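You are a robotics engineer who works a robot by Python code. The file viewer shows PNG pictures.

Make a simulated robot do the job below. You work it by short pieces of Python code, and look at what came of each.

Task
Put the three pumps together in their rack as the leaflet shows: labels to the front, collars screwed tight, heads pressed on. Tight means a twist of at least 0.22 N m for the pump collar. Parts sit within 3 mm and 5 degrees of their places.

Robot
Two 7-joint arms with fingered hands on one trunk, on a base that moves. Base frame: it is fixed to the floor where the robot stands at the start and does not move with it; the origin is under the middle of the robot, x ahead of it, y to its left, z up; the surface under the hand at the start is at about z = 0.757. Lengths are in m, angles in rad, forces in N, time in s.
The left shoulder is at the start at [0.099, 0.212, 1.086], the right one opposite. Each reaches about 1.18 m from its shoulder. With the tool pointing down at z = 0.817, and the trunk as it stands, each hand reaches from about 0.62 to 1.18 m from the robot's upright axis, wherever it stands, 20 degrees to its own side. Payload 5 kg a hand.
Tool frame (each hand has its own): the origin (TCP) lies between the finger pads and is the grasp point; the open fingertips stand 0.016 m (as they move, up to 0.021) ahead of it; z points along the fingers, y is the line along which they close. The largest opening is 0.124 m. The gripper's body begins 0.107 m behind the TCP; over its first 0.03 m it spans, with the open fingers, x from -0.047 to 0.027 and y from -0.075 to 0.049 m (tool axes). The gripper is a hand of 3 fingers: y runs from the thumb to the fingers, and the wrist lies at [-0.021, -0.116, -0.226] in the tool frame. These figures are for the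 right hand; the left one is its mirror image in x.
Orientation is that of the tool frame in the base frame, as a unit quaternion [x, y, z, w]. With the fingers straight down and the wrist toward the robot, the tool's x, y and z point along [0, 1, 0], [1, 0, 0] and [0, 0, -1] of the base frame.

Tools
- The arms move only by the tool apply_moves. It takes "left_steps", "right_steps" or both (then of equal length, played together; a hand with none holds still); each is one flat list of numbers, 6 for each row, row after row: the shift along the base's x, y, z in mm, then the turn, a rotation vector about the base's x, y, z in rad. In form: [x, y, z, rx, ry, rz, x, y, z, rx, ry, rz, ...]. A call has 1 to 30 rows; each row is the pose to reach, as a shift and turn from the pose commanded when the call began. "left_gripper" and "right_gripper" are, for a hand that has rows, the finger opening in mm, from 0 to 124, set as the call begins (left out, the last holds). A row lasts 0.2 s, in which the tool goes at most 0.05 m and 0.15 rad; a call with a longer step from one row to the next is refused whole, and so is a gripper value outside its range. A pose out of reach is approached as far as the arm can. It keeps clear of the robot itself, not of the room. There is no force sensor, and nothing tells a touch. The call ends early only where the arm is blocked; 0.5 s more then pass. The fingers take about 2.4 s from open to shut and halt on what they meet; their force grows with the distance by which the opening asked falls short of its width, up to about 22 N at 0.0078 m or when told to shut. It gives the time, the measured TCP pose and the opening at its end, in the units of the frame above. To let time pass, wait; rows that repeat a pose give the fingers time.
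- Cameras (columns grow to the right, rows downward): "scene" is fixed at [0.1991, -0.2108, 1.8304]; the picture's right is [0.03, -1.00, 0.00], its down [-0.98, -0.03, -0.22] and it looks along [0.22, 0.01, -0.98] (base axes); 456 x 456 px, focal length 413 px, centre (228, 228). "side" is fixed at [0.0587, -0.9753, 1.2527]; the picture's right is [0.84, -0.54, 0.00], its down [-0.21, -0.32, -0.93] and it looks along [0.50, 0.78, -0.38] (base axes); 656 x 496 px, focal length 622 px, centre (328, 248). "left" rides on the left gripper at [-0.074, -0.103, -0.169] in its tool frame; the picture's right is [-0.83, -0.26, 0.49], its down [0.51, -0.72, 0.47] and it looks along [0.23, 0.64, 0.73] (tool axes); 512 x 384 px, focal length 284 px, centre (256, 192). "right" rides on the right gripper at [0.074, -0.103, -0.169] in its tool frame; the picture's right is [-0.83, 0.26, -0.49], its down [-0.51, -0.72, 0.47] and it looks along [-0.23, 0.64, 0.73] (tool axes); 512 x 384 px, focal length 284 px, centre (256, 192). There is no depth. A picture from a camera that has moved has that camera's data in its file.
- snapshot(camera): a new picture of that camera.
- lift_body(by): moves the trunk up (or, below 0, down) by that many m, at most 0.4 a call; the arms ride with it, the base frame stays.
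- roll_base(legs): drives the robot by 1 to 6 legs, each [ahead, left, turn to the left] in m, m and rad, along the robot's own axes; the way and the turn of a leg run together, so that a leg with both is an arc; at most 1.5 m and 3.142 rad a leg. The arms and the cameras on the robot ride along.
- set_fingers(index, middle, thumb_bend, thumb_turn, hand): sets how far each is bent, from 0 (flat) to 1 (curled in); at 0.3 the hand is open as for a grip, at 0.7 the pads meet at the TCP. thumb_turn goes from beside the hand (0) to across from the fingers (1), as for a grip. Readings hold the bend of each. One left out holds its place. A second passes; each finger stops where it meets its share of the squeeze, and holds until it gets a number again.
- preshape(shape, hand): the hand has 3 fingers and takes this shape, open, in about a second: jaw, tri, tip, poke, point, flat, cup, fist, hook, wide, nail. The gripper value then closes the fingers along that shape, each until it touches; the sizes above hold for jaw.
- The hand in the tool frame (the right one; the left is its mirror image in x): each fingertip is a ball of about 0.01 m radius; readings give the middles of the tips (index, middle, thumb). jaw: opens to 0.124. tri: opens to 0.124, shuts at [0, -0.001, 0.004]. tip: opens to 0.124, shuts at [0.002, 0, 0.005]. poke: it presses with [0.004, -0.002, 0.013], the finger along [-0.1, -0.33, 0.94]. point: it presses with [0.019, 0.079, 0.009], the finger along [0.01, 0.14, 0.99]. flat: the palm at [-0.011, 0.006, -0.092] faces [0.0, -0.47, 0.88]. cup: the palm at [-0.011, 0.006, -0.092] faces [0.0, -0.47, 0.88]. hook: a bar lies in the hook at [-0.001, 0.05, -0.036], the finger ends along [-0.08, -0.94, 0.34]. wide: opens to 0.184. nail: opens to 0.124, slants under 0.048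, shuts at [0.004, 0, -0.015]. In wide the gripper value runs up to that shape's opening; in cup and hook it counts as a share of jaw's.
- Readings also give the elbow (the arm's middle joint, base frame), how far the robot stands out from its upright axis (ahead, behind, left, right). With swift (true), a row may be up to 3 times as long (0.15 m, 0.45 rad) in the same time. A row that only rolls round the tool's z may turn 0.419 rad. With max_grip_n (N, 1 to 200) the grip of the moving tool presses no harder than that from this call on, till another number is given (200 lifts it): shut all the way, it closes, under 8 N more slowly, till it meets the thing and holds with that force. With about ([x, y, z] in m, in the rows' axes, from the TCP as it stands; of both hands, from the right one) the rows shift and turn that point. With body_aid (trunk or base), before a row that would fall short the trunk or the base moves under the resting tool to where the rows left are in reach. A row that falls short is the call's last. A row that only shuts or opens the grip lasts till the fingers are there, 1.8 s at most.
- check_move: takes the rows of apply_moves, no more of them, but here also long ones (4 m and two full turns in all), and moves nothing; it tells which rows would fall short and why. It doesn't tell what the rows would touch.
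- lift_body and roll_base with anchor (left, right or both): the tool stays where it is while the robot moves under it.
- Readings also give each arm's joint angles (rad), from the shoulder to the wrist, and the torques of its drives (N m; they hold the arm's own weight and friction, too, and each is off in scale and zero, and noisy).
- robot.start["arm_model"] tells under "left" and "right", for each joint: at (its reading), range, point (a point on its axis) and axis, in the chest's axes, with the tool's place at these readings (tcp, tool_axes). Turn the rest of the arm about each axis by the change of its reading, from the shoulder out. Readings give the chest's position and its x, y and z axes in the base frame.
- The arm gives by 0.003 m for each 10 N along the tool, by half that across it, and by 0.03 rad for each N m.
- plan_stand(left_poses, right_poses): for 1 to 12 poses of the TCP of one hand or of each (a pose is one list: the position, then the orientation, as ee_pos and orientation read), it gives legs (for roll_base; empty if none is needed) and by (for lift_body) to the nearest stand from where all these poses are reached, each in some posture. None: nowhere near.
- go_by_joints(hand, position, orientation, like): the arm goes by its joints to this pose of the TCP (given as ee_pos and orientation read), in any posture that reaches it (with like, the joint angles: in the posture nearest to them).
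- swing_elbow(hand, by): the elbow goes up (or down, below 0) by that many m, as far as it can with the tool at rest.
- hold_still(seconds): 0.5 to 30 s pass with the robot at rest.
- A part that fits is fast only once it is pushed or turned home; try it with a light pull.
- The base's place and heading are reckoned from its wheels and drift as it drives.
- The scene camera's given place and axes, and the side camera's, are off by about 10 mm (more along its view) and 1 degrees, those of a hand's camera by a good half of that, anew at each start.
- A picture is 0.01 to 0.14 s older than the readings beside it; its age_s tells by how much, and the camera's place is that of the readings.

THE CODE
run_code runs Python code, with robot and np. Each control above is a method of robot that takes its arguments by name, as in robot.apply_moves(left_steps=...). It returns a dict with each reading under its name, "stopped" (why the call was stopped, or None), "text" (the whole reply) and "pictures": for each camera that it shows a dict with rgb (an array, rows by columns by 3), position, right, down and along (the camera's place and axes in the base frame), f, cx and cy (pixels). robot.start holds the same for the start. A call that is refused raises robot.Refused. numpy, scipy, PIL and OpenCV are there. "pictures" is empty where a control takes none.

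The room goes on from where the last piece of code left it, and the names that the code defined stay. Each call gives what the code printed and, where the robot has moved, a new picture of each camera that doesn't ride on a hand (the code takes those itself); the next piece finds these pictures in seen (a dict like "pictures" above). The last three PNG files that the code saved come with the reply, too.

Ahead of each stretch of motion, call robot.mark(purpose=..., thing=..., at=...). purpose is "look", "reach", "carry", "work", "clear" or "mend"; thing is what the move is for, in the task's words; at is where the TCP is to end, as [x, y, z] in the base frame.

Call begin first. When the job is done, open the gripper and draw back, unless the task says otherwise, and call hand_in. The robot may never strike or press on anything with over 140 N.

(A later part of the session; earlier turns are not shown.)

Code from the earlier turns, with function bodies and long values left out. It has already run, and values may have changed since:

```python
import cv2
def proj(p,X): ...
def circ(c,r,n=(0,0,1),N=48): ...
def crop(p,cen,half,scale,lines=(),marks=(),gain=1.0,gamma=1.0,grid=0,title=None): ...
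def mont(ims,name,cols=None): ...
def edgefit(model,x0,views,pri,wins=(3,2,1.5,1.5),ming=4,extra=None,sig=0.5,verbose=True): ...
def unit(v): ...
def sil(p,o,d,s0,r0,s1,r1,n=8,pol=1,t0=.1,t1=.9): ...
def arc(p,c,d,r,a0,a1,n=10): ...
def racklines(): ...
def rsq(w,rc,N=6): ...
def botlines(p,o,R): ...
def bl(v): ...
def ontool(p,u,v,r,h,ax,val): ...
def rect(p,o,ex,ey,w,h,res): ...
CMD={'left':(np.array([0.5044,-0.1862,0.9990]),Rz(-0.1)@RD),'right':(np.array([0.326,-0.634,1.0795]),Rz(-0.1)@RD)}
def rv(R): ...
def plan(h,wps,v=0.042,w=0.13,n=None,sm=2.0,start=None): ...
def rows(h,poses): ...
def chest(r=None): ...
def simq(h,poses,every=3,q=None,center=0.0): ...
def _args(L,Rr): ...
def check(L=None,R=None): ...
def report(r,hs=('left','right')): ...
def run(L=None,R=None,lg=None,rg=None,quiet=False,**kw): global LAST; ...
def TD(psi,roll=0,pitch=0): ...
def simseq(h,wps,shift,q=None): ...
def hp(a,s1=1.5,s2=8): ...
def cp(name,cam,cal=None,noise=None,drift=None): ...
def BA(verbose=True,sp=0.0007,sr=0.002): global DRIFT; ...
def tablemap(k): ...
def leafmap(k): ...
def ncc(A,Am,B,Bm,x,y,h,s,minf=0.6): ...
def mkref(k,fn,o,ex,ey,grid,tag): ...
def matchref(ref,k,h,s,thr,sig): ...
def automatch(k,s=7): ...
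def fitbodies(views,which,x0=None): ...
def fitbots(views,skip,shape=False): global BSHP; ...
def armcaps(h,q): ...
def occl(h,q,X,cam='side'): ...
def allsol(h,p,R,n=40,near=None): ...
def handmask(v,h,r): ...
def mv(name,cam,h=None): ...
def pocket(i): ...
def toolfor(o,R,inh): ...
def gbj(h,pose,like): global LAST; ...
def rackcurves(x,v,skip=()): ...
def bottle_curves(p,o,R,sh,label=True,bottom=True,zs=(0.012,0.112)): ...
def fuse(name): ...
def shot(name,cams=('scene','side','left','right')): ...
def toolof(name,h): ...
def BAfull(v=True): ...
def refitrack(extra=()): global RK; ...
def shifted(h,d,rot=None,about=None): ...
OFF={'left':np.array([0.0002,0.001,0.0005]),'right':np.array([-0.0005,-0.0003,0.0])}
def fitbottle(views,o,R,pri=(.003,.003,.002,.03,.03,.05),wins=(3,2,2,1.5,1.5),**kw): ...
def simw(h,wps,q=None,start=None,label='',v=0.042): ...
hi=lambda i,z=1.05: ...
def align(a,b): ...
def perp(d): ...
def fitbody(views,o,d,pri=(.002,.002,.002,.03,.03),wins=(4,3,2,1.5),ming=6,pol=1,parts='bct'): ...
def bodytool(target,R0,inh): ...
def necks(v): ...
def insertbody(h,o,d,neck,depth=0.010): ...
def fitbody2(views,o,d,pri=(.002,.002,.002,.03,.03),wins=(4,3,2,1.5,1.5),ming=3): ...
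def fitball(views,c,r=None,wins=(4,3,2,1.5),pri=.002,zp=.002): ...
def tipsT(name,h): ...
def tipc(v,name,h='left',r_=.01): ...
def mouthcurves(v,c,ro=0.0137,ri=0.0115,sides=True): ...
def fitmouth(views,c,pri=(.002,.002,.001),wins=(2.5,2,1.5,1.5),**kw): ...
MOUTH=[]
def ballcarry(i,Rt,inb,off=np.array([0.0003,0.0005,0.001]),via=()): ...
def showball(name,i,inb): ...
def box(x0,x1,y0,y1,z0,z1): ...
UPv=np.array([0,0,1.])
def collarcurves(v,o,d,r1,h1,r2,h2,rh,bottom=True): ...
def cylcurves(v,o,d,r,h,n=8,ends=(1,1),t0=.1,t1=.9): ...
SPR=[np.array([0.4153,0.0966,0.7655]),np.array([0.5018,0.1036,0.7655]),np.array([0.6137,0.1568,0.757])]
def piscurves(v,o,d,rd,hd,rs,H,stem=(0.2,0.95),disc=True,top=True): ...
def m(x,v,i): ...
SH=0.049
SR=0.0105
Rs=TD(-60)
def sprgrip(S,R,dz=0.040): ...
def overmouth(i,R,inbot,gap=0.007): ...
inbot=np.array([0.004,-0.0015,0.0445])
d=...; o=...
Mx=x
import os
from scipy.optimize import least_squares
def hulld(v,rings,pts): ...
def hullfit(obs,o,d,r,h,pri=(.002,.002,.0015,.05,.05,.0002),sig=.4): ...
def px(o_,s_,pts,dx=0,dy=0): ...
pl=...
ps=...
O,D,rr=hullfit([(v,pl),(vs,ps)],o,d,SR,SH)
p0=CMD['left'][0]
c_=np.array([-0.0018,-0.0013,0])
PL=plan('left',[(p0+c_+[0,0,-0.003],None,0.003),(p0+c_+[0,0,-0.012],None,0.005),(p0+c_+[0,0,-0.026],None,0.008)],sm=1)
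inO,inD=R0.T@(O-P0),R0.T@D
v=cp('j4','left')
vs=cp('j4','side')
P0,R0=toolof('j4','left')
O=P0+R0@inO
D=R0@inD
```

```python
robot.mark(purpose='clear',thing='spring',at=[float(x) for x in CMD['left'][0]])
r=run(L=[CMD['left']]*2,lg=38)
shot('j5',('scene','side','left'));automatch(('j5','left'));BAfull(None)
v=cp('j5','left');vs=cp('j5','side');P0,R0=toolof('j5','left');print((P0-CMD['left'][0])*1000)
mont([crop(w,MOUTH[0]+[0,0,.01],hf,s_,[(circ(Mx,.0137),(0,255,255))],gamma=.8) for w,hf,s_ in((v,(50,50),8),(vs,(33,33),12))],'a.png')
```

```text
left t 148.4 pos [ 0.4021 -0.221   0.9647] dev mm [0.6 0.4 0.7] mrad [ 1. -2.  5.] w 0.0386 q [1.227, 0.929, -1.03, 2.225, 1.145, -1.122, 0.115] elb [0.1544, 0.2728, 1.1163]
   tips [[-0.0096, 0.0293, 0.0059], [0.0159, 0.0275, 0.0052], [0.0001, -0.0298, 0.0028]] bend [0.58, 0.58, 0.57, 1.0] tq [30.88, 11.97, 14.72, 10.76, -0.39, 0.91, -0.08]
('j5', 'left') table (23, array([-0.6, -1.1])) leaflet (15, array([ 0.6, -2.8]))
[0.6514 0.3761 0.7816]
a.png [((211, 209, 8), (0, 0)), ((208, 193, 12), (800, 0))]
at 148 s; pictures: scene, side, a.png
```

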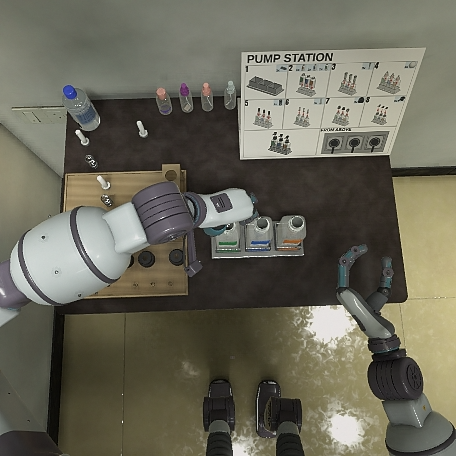

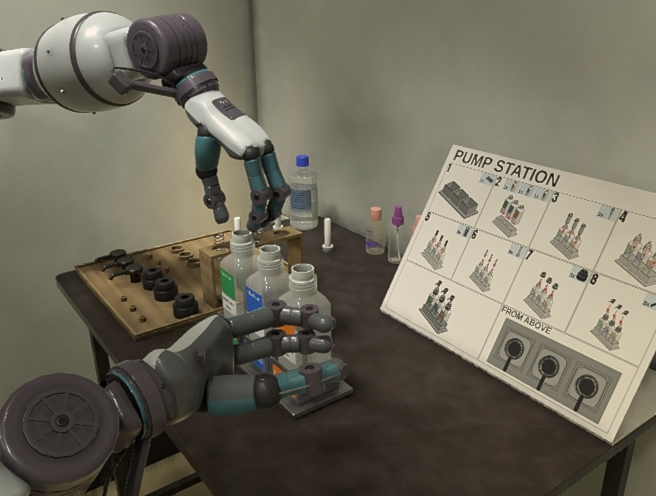

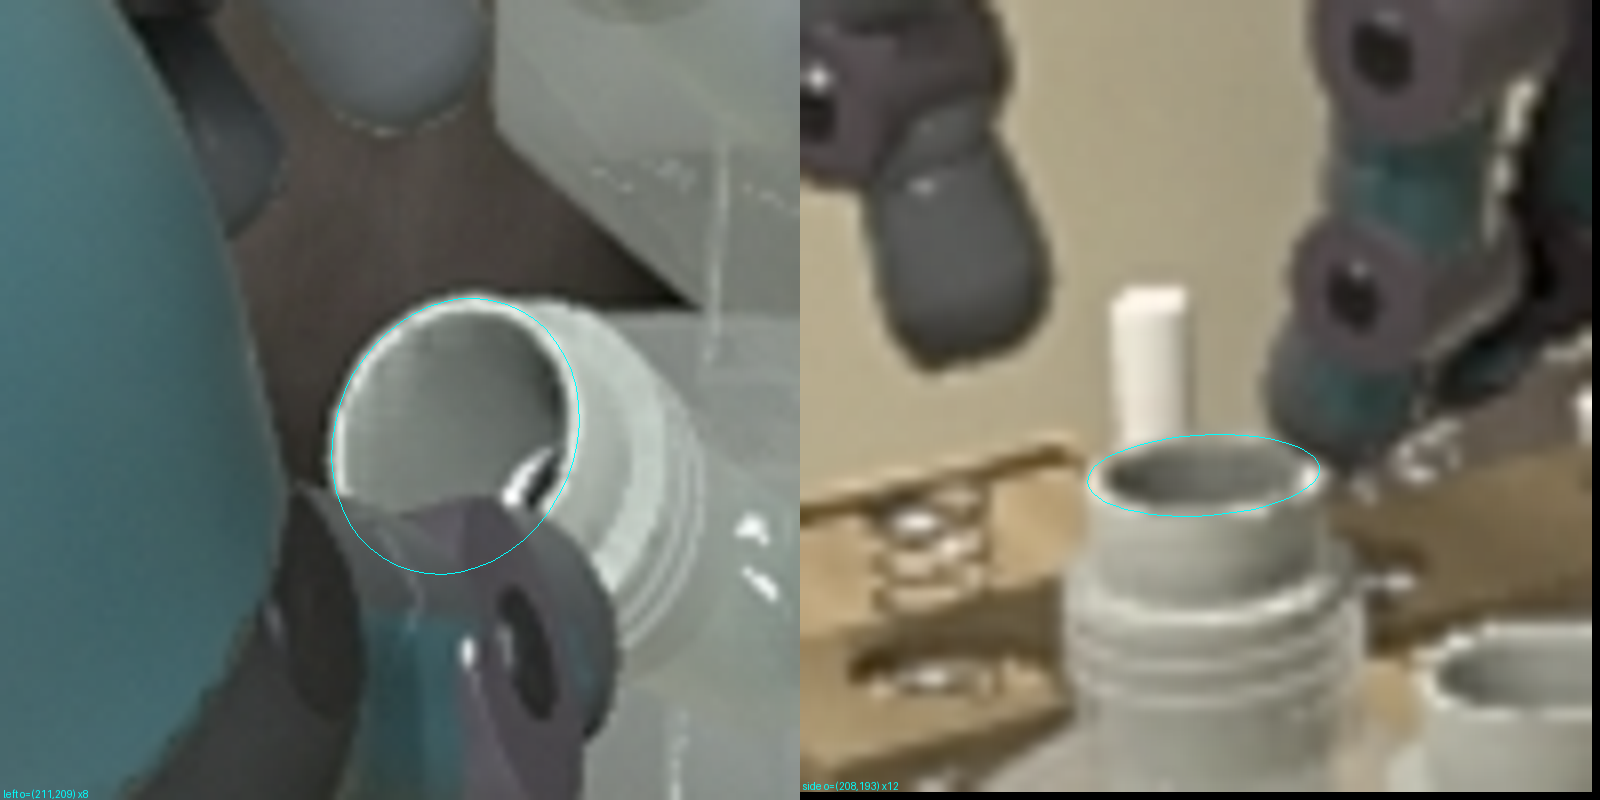

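```python
for dz in(0.02,0.025,0.03):print(dz,(proj(v,arc(v,MOUTH[0]-[0,0,dz],UPv,0.01,180,181,2))[0]-[211,209])*8)
OFF['left']=np.array([0.0005,0.0004,0.001]);INS=np.array([0.004,-0.0005,0.0045])
gp=sprgrip(SPR[1],Rs);p0=CMD['left'][0]
PL=plan('left',[(p0+[0,0.005,0.012],None,0.02),((0.45,-0.07,0.955),Rs,0.048),(gp+[-0.003,-0.015,0.07],Rs,0.048),(gp+[0,0,0.03],Rs,0.03),(gp,Rs,0.018)],sm=1.5)
print(gp,len(PL));simq('left',PL,3)
c=robot.check_move(**_args(PL,None));print(c['text'])
if 'every row' in c['text']:
    robot.mark(purpose='reach',thing='spring',at=[float(x) for x in gp])
    r=run(L=PL)
    shot('k1',('scene','side','left'));automatch(('k1','left'));BAfull(None)
    v=cp('k1','left');vs=cp('k1','side');P0,R0=toolof('k1','left');print((P0-CMD['left'][0])*1000,R0.T@(SPR[1]+[0,0,.04]-P0))
    mont([crop(w,SPR[1]+[0,0,.025],hf,s_,[c for c,_ in cylcurves(w,SPR[1],UPv,SR,SH)],gamma=.8) for w,hf,s_ in((v,(50,50),8),(vs,(33,33),12))],'a.png')
```

```text
0.02 [468.6272 442.4053]
0.025 [489.4551 455.2229]
0.03 [509.6761 467.6669]
[0.4981 0.1008 0.809 ] 13
l 2 [ 0.423 -0.152  0.967] [ 1.22  1.05 -0.99  2.16  1.29 -1.06 -0.06] err 0.0 marg 0.35 elb [0.12 0.31 1.15]
l 5 [ 0.462 -0.028  0.935] [ 1.15  1.19 -0.96  1.98  1.53 -0.96 -0.42] err 0.0 marg 0.54 elb [0.06 0.34 1.17]
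l 8 [0.494 0.082 0.875] [ 1.08  1.22 -0.94  1.73  1.72 -0.92 -0.78] err 0.0 marg 0.79 elb [0.05 0.35 1.17]
l 11 [0.498 0.101 0.815] [ 1.03  1.18 -0.96  1.62  1.75 -0.87 -0.9 ] err 0.0 marg 0.89 elb [0.05 0.34 1.15]
l 12 [0.498 0.101 0.809] [ 1.02  1.17 -0.96  1.61  1.75 -0.87 -0.91] err 0.0 marg 0.9 elb [0.05 0.34 1.15]
every row is in reach
left fingertips at the last pose, as now bent (base frame): [[0.504, 0.072, 0.805], [0.526, 0.085, 0.805], [0.483, 0.127, 0.807]]
left t 151.4 pos [0.4975 0.1015 0.8114] dev mm [-0.6  0.7  2.4] mrad [ 1. -2.  5.] w 0.0386 q [0.993, 1.166, -0.934, 1.616, 1.738, -0.874, -0.904] elb [0.0486, 0.3367, 1.146]
   tips [[-0.0096, 0.0293, 0.0059], [0.0159, 0.0275, 0.0052], [0.0001, -0.0298, 0.0028]] bend [0.58, 0.58, 0.57, 1.0] tq [29.14, 26.69, 17.27, 10.06, 0.49, 0.31, -0.05]
('k1', 'left') table (0, None) leaflet (1, array([ 0.8, -2.1]))
[0.9391 0.5406 1.4622] [ 0.0035 -0.0006  0.005 ]
a.png [((216, 208, 8), (0, 0)), ((187, 212, 12), (800, 0))]
at 151 s; pictures: scene, side, a.png
```

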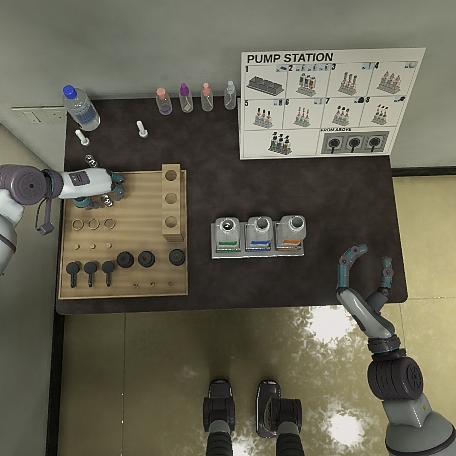

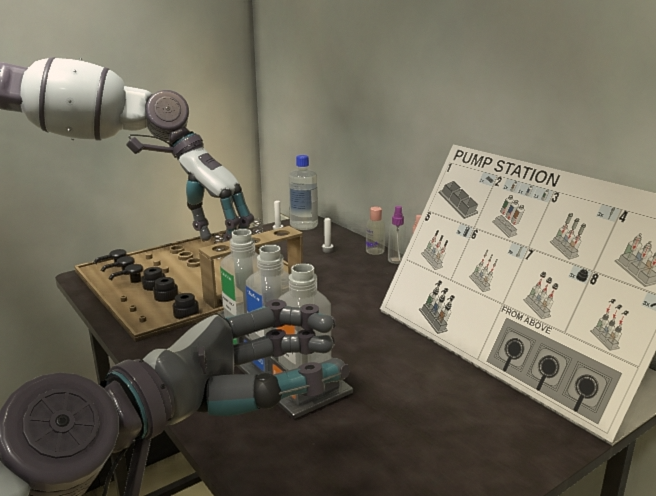

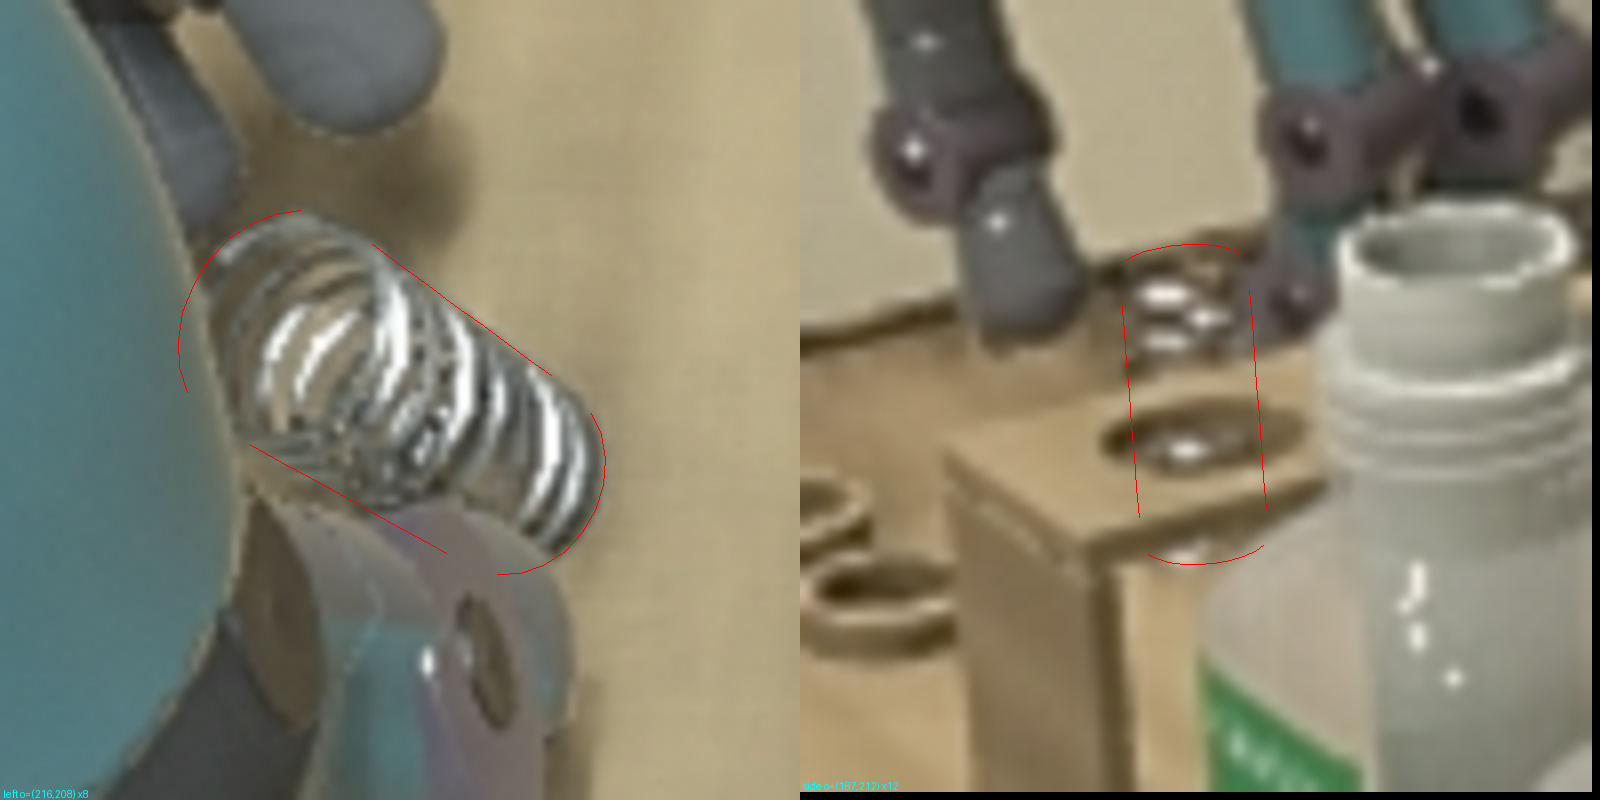

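```python
r=run(L=[CMD['left']]*4,lg=0,max_grip_n=5)
def sprcarry(i,name,via):
    global v,vs,P0,R0,o,d
    p0=CMD['left'][0];tp=overmouth(i,Rs,inbot)
    PL=plan('left',[(p0+[0,0,0.03],None,0.018),*via,(tp+[0,0.005,0.014],Rs,0.045),(tp,Rs,0.012)],sm=1.5)
    print(tp,len(PL));simq('left',PL,4)
    c=robot.check_move(**_args(PL,None));print(c['text'])
    assert 'every row' in c['text']
    robot.mark(purpose='carry',thing='spring',at=[float(x) for x in tp-[0,0,0.026]])
    r=run(L=PL)
    shot(name,('scene','side','left','right'));automatch((name,'left'));BAfull(None)
    v=cp(name,'left');vs=cp(name,'side');P0,R0=toolof(name,'left');print((P0-CMD['left'][0])*1000)
    o=P0+R0@inbot;d=-R0[:,2]
    mont([crop(v,(268,258),(36,32),12,gamma=.6,grid=10),crop(vs,o+[0,0,.012],(24,32),12,gamma=1,grid=10)],'c.png')
    mont([crop(w,o+[0,0,.012],hf,s_,[c for c,_ in cylcurves(w,o,d,SR,SH)]+[(circ(MOUTH[i],.0137),(0,255,255))],gamma=.8) for w,hf,s_ in((v,(50,50),8),(vs,(33,33),12))],'a.png')
inbot=np.array([0.0055,-0.0008,0.045])
if 0.005<r['left_gripper_width']<0.016:sprcarry(1,'k2',[((0.485,0.05,0.92),Rs,0.045),((0.445,-0.12,1.005),Rs,0.048)])
```

```text
left t 153.5 pos [0.4975 0.1015 0.8115] dev mm [-0.6  0.7  2.5] mrad [ 1. -2.  5.] w 0.0127 q [0.993, 1.168, -0.934, 1.616, 1.737, -0.873, -0.904] elb [0.0486, 0.3367, 1.146]
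   tips [[-0.0083, 0.012, 0.0046], [0.016, 0.012, 0.0047], [0.0005, -0.0205, 0.0023]] bend [0.68, 0.69, 0.63, 1.0] tq [28.36, 25.28, 17.36, 9.84, 0.48, 0.34, -0.08]
[ 0.4057 -0.2978  0.9905] 15
l 3 [0.489 0.066 0.894] [ 1.08  1.22 -0.92  1.77  1.69 -0.94 -0.72] err 0.0 marg 0.74 elb [0.05 0.35 1.18]
l 7 [ 0.453 -0.084  0.987] [ 1.22  1.13 -0.94  2.07  1.46 -1.05 -0.24] err 0.0 marg 0.45 elb [0.09 0.33 1.17]
l 11 [ 0.415 -0.252  1.005] [ 1.31  0.84 -1.03  2.2   1.17 -1.2   0.17] err 0.0 marg 0.31 elb [0.19 0.25 1.12]
l 14 [ 0.406 -0.298  0.991] [ 1.3   0.75 -1.07  2.2   1.08 -1.23  0.24] err 0.0 marg 0.32 elb [0.21 0.21 1.1 ]
every row is in reach
left fingertips at the last pose, as now bent (base frame): [[0.404, -0.312, 0.987], [0.425, -0.3, 0.987], [0.395, -0.28, 0.989]]
left t 156.9 pos [ 0.4057 -0.2962  0.9916] dev mm [-0.   1.6  1.1] mrad [ 1. -2.  5.] w 0.0127 q [1.314, 0.756, -1.075, 2.203, 1.077, -1.227, 0.25] elb [0.2154, 0.2156, 1.102]
   tips [[-0.0083, 0.012, 0.0046], [0.016, 0.012, 0.0047], [0.0005, -0.0205, 0.0023]] bend [0.69, 0.69, 0.63, 1.0] tq [33.59, 7.93, 15.89, 11.07, -0.52, 0.94, -0.15]
('k2', 'left') table (19, array([-0.4, -2. ])) leaflet (1, array([ 1.5, -3.5]))
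[0.9485 1.1418 0.2139]
c.png [((232, 226, 12), (0, 0)), ((245, 204, 12), (864, 0))]
a.png [((222, 214, 8), (0, 0)), ((236, 203, 12), (800, 0))]
at 157 s; pictures: scene, side, c.png, a.png
```

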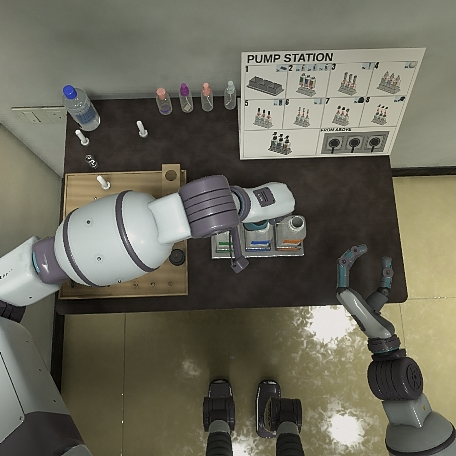

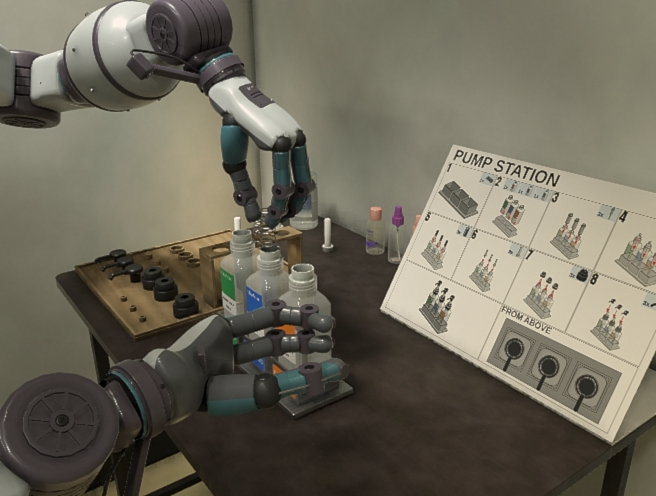

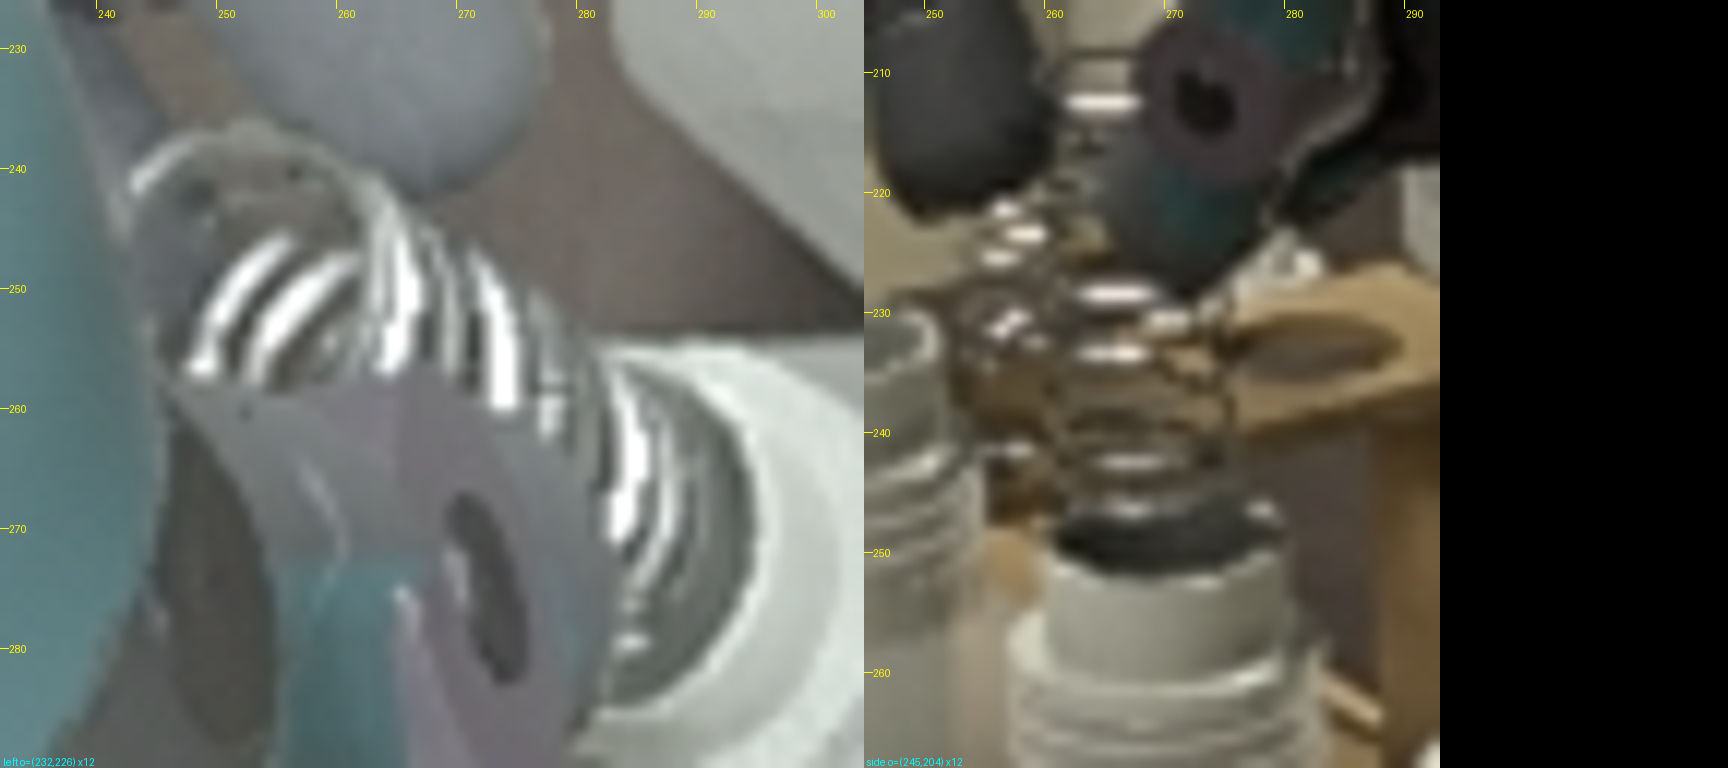

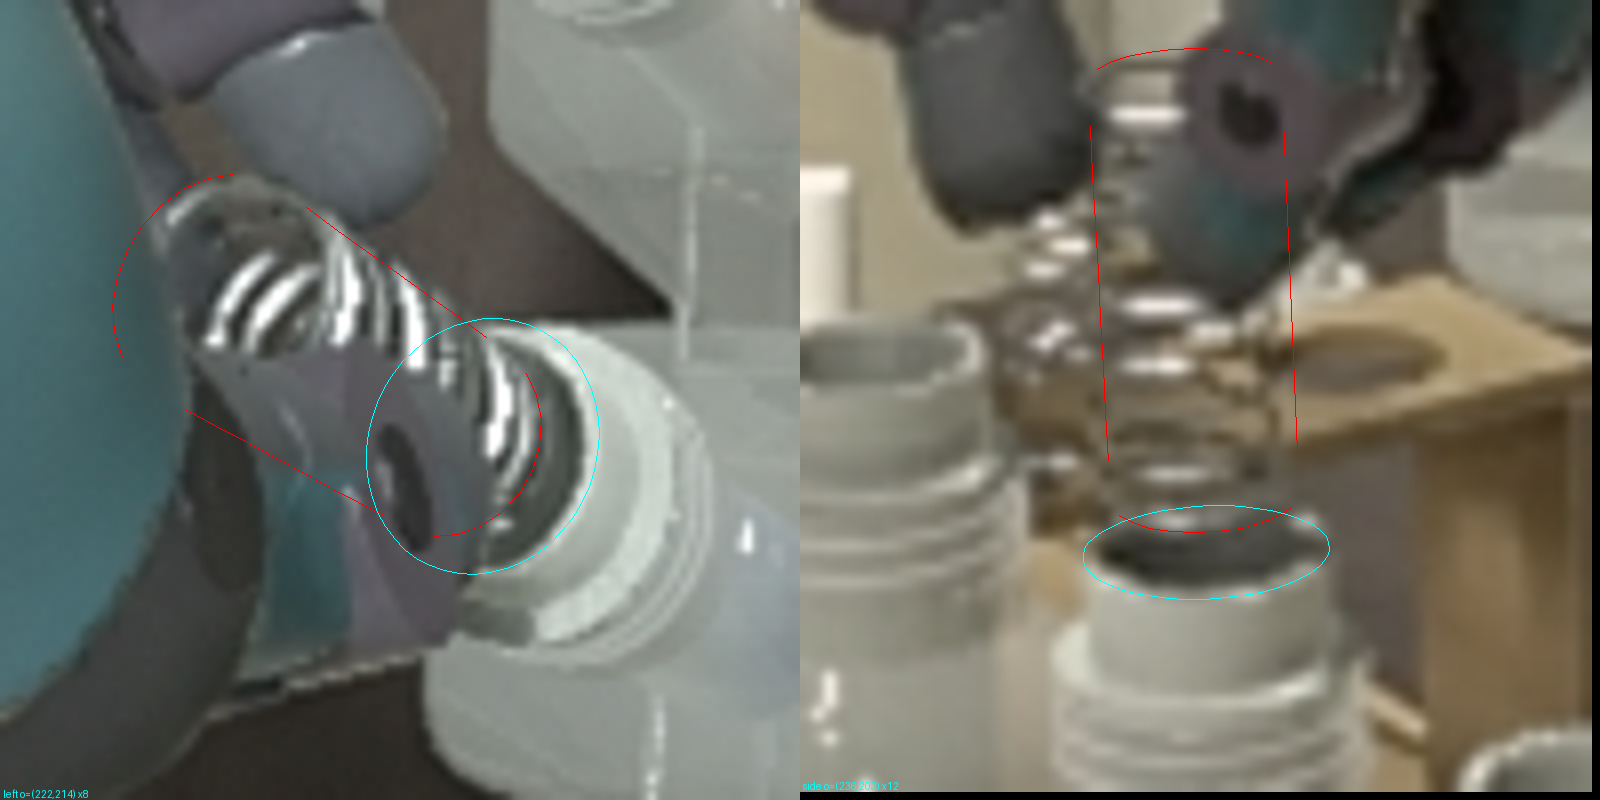

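```python
def mouth2(v,c,ro=0.0137,ri=0.012,rng=(-100,100)):
    L=arc(v,c,UPv,ri,*rng,22);uv=proj(v,L);t=uv[11]-uv[10];pol=-np.sign(np.array([t[1],-t[0]])@(proj(v,c)-uv[11]))
    out=[(L,pol)]
    if v['cam']!='left':out+=[(c_,0) for c_,_ in sil(v,c,-UPv,0.002,ro,0.010,ro,8,0)]
    return out
def relviews(views,c,model=mouth2,wins=(2,1.5,1.2)):
    x,s,T=edgefit(lambda x,v,i:model(v,x),c,views,(.002,.002,.0005),wins=wins,ming=4);out=[]
    for w in views:
        y,s,T=edgefit(lambda y,v,i:model(v,y),x,[w],(.001,.001,.0005),wins=(1.5,1.2),ming=4,verbose=False)
        sh=proj(w,y)-proj(w,x);w=dict(w);w['cx']+=sh[0];w['cy']+=sh[1];out.append(w);print(w['cam'],'shift px',np.round(sh,2))
    print('mouth',x,(x-c)*1000);return x,out
Mx,(v2,vs2)=relviews([v,vs],MOUTH[1])
pl=px((232,226),12,[(131,182),(165,145),(215,125),(270,122),(320,138),(385,180),(438,228),(480,252),(545,292),(588,330),(622,360),(665,400),(688,450),(697,520),(685,585),(650,640)])
ps=px((245,204),12,[(1038,80),(1054,400),(1058,480),(1235,330),(1238,400),(1236,460),(1100,46),(1135,518)],864)
O,D,rr=hullfit([(v2,pl),(vs2,ps)],o,d,SR,SH-.001);print(O,D,rr,'rel mouth',(O-Mx)*1000,'in tool',R0.T@(O-P0),R0.T@D)
mont([crop(w,o+[0,0,.012],hf,s_,[c for c,_ in cylcurves(w,O,D,rr,SH)]+[(c,(0,255,255)) for c,_ in mouth2(w,Mx)],gamma=.8) for w,hf,s_ in((v2,(50,50),8),(vs2,(33,33),12))],'a.png')
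```

```text
fit [(19, 22, 0.25), (37, 38, 0.31)]
left shift px [0.21 0.11]
side shift px [ 0.26 -0.14]
mouth [ 0.4105 -0.293   0.9395] [-0.1206  0.9334  0.0183]
res [ 0.   0.4  0.  -0.3 -0.2  0.2 -0.3  0.2  0.8  0.5  0.2 -0.2 -1.  -0.9 -0.   0.8  0.1 -0.1 -0.2 -0.3 -0.3 -0.6 -0.2  0.2] sd [0.3 0.3 0.4 8.6 9.8 0.2]
[ 0.4096 -0.2928  0.9464] [ 0.0002 -0.0167  0.9999] 0.010385279949208825 rel mouth [-0.8887  0.2004  6.8753] in tool [ 0.0043 -0.0019  0.0443] [-0.0062  0.0152 -0.9999]
a.png [((222, 214, 8), (0, 0)), ((237, 203, 12), (800, 0))]
at 157 s; pictures: a.png
```

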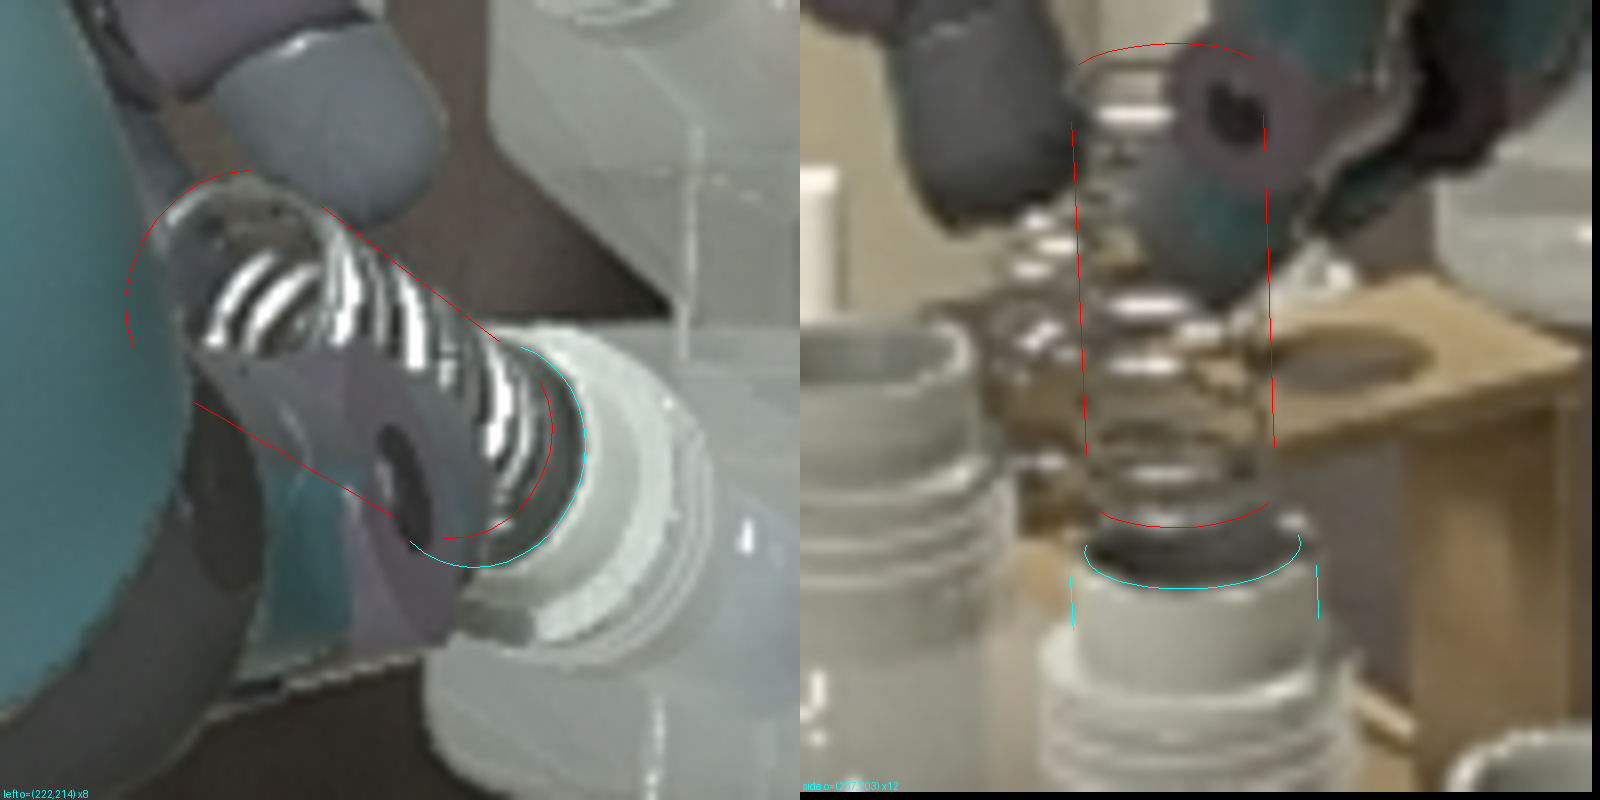

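```python
def feed(c_,name,i,depth=0.026):
    global v,vs,P0,R0,O,D
    p0=CMD['left'][0];c_=np.array(c_)
    PL=plan('left',[(p0+c_+[0,0,-0.003],None,0.003),(p0+c_+[0,0,-0.012],None,0.005),(p0+c_+[0,0,-depth],None,0.008)],sm=1)
    r=run(L=PL)
    shot(name,('scene','side','left'));automatch((name,'left'));BAfull(None)
    inO,inD=R0.T@(O-P0),R0.T@D
    v=cp(name,'left');vs=cp(name,'side');P0,R0=toolof(name,'left');print((P0-CMD['left'][0])*1000)
    O=P0+R0@inO;D=R0@inD
    mont([crop(w,MOUTH[i]+[0,0,.01],hf,s_,[c for c,_ in cylcurves(w,O,D,SR,SH)]+[(circ(MOUTH[i],.0137),(0,255,255))],gamma=.8) for w,hf,s_ in((v,(50,50),8),(vs,(33,33),12))],'a.png')
MOUTH[1]=Mx
feed([0.001,-0.0003,0],'k3',1)
```

```text
left t 158.4 pos [ 0.4063 -0.2974  0.9651] dev mm [-0.4  0.7  0.6] mrad [ 1. -2.  5.] w 0.0127 q [1.278, 0.757, -1.091, 2.19, 1.038, -1.194, 0.236] elb [0.2069, 0.2141, 1.0903]
   tips [[-0.0083, 0.012, 0.0046], [0.016, 0.012, 0.0047], [0.0005, -0.0205, 0.0023]] bend [0.69, 0.69, 0.63, 1.0] tq [32.76, 8.42, 14.85, 11.23, -0.53, 0.92, -0.14]
('k3', 'left') table (20, array([-0.6, -1.9])) leaflet (3, array([-0.6, -3.4]))
[-0.019   0.8597  0.9358]
a.png [((212, 209, 8), (0, 0)), ((236, 209, 12), (800, 0))]
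at 158 s; pictures: scene, side, a.png
```

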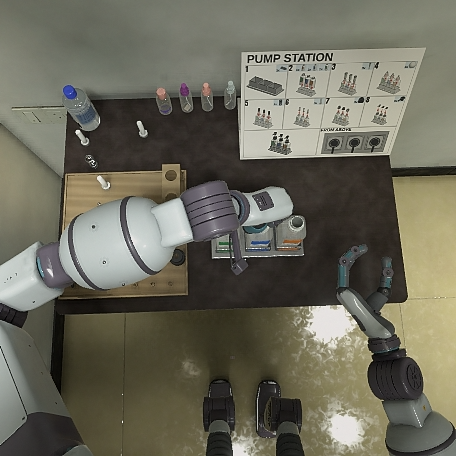

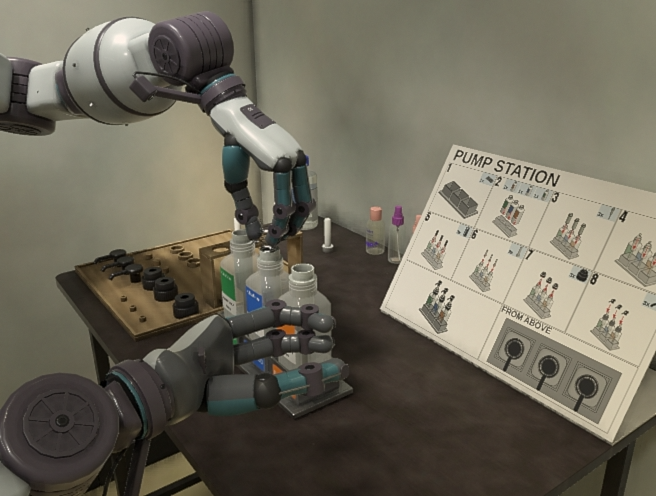

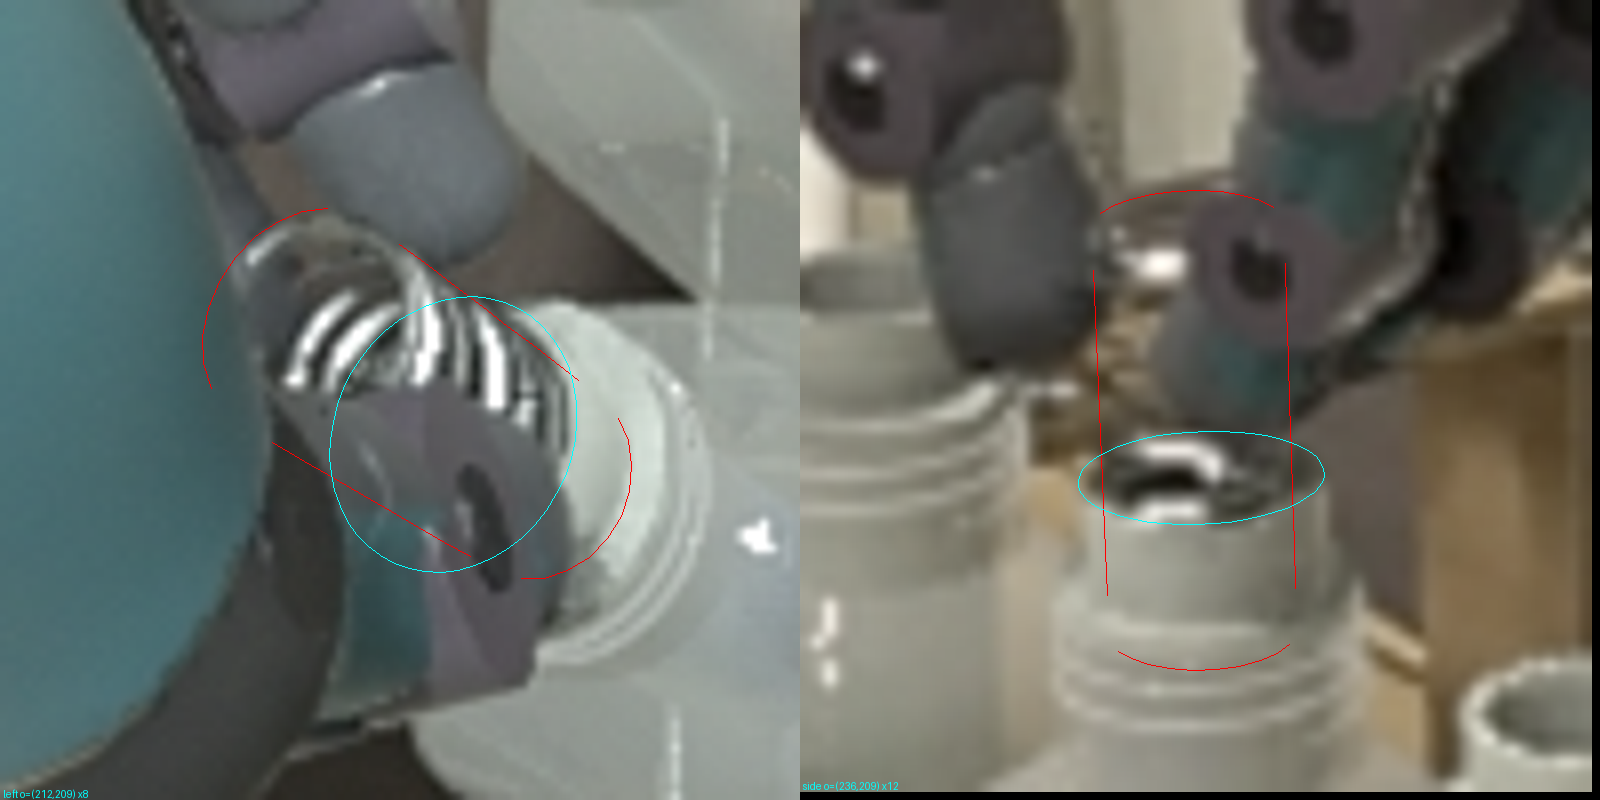

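```python
robot.mark(purpose='clear',thing='spring',at=[float(x) for x in CMD['left'][0]])
r=run(L=[CMD['left']]*2,lg=38)
shot('k4',('scene','side','left'));automatch(('k4','left'));BAfull(None)
v4=cp('k4','left');vs4=cp('k4','side')
def inbore(v,i):
    "mean brightness just over the mouth (a spring left sticking out shows as wires)"
    return crop(v,MOUTH[i]+[0,0,.01],(40,40),8,[(circ(MOUTH[i],.0137),(0,255,255))],gamma=.8)
mont([inbore(v4,1),inbore(vs4,1)],'b.png')
gp=sprgrip(SPR[2],Rs);p0=CMD['left'][0]
PL=plan('left',[(p0+[0.003,0.008,0.012],None,0.02),((0.52,-0.06,0.96),Rs,0.048),(gp+[0.004,-0.02,0.09],Rs,0.048),(gp+[0,0,0.04],Rs,0.035),(gp,Rs,0.02)],sm=1.5)
print(gp,len(PL));simq('left',PL,3)
c=robot.check_move(**_args(PL,None));print(c['text'])
```

```text
left t 160.2 pos [ 0.4062 -0.2974  0.9649] dev mm [-0.5  0.7  0.4] mrad [ 1. -2.  5.] w 0.0377 q [1.276, 0.757, -1.091, 2.19, 1.038, -1.194, 0.236] elb [0.2071, 0.2162, 1.0943]
   tips [[-0.0082, 0.0278, 0.0048], [0.0146, 0.0287, 0.0046], [0.0002, -0.0301, 0.0042]] bend [0.58, 0.58, 0.57, 1.0] tq [32.99, 7.9, 14.54, 10.91, -0.4, 0.9, -0.14]
('k4', 'left') table (21, array([-0.5, -1.8])) leaflet (3, array([-0.7, -3.3]))
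b.png [((222, 219, 8), (0, 0)), ((229, 202, 8), (640, 0))]
[0.61   0.154  0.8005] 16
l 2 [ 0.44  -0.226  0.972] [ 1.28  0.88 -1.04  2.13  1.19 -1.13  0.06] err 0.0 marg 0.39 elb [0.18 0.26 1.12]
l 5 [ 0.502 -0.098  0.963] [ 1.27  1.03 -0.98  1.94  1.44 -1.06 -0.29] err 0.0 marg 0.58 elb [0.13 0.3  1.15]
l 8 [0.562 0.026 0.929] [ 1.24  1.06 -0.95  1.65  1.63 -1.06 -0.66] err 0.0 marg 0.86 elb [0.12 0.31 1.16]
l 11 [0.612 0.136 0.878] [ 1.24  1.   -0.92  1.3   1.75 -1.12 -1.  ] err 0.0 marg 0.89 elb [0.13 0.3  1.14]
l 14 [0.61  0.154 0.807] [ 1.18  0.96 -0.92  1.18  1.77 -1.07 -1.12] err 0.0 marg 0.94 elb [0.14 0.28 1.11]
l 15 [0.61  0.154 0.8  ] [ 1.17  0.95 -0.92  1.17  1.78 -1.06 -1.13] err 0.0 marg 0.94 elb [0.14 0.28 1.11]
every row is in reach
left fingertips at the last pose, as now bent (base frame): [[0.617, 0.126, 0.797], [0.637, 0.137, 0.797], [0.595, 0.181, 0.798]]
at 160 s; pictures: scene, side, b.png
```

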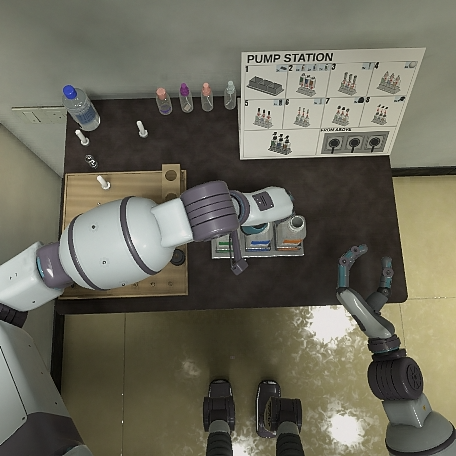

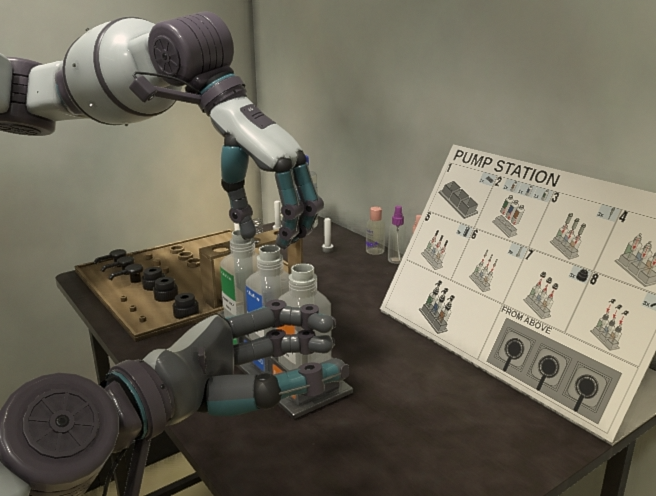

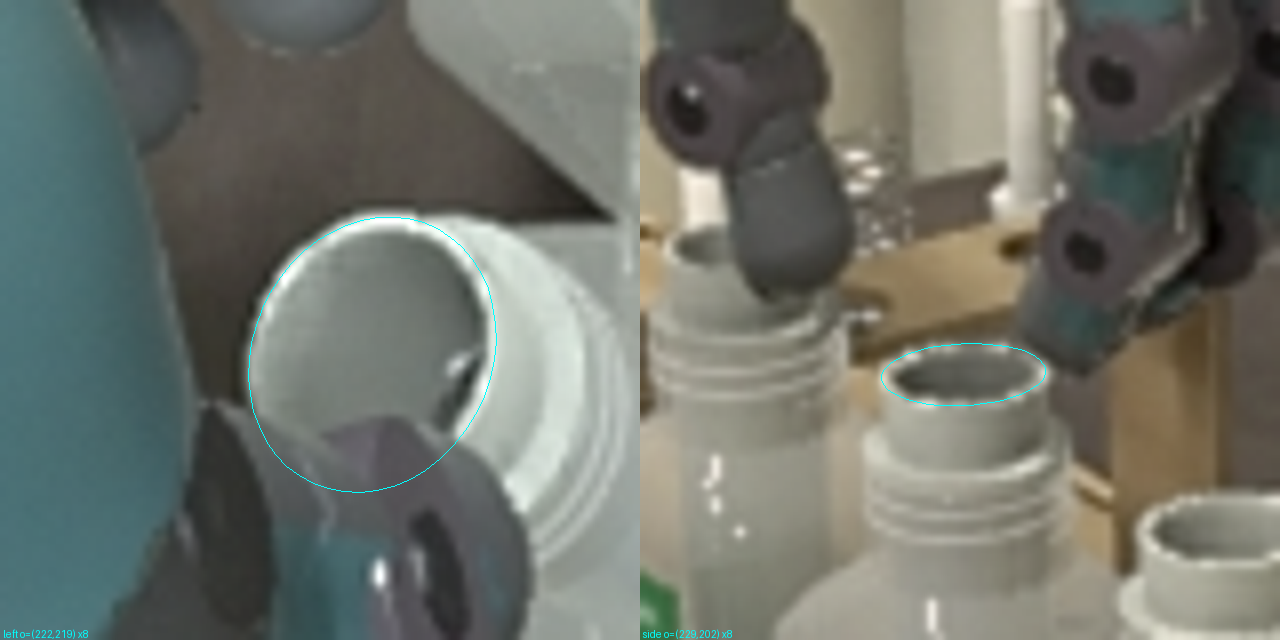

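```python
robot.mark(purpose='reach',thing='spring',at=[float(x) for x in gp])
r=run(L=PL)
shot('l1',('scene','side','left'));automatch(('l1','left'));BAfull(None)
v=cp('l1','left');vs=cp('l1','side');P0,R0=toolof('l1','left');print((P0-CMD['left'][0])*1000,R0.T@(SPR[2]+[0,0,.04]-P0))
mont([crop(w,SPR[2]+[0,0,.025],hf,s_,[c for c,_ in cylcurves(w,SPR[2],UPv,SR,SH)],gamma=.7) for w,hf,s_ in((v,(50,50),8),(vs,(33,33),12))],'a.png')
```

```text
left t 163.8 pos [0.6109 0.1549 0.8033] dev mm [0.9 0.9 2.8] mrad [-1. -2.  0.] w 0.0376 q [1.161, 0.948, -0.909, 1.175, 1.766, -1.068, -1.129] elb [0.1375, 0.2812, 1.1123]
   tips [[-0.0082, 0.0278, 0.0048], [0.0146, 0.0287, 0.0046], [-0.0001, -0.0301, 0.0026]] bend [0.58, 0.58, 0.58, 1.0] tq [36.32, 22.61, 15.75, 10.81, 0.67, 0.03, -0.1]
('l1', 'left') table (0, None) leaflet (0, None)
[1.4173 1.34   1.9596] [ 0.0027 -0.0001  0.0055]
a.png [((217, 207, 8), (0, 0)), ((225, 198, 12), (800, 0))]
at 164 s; pictures: scene, side, a.png
```

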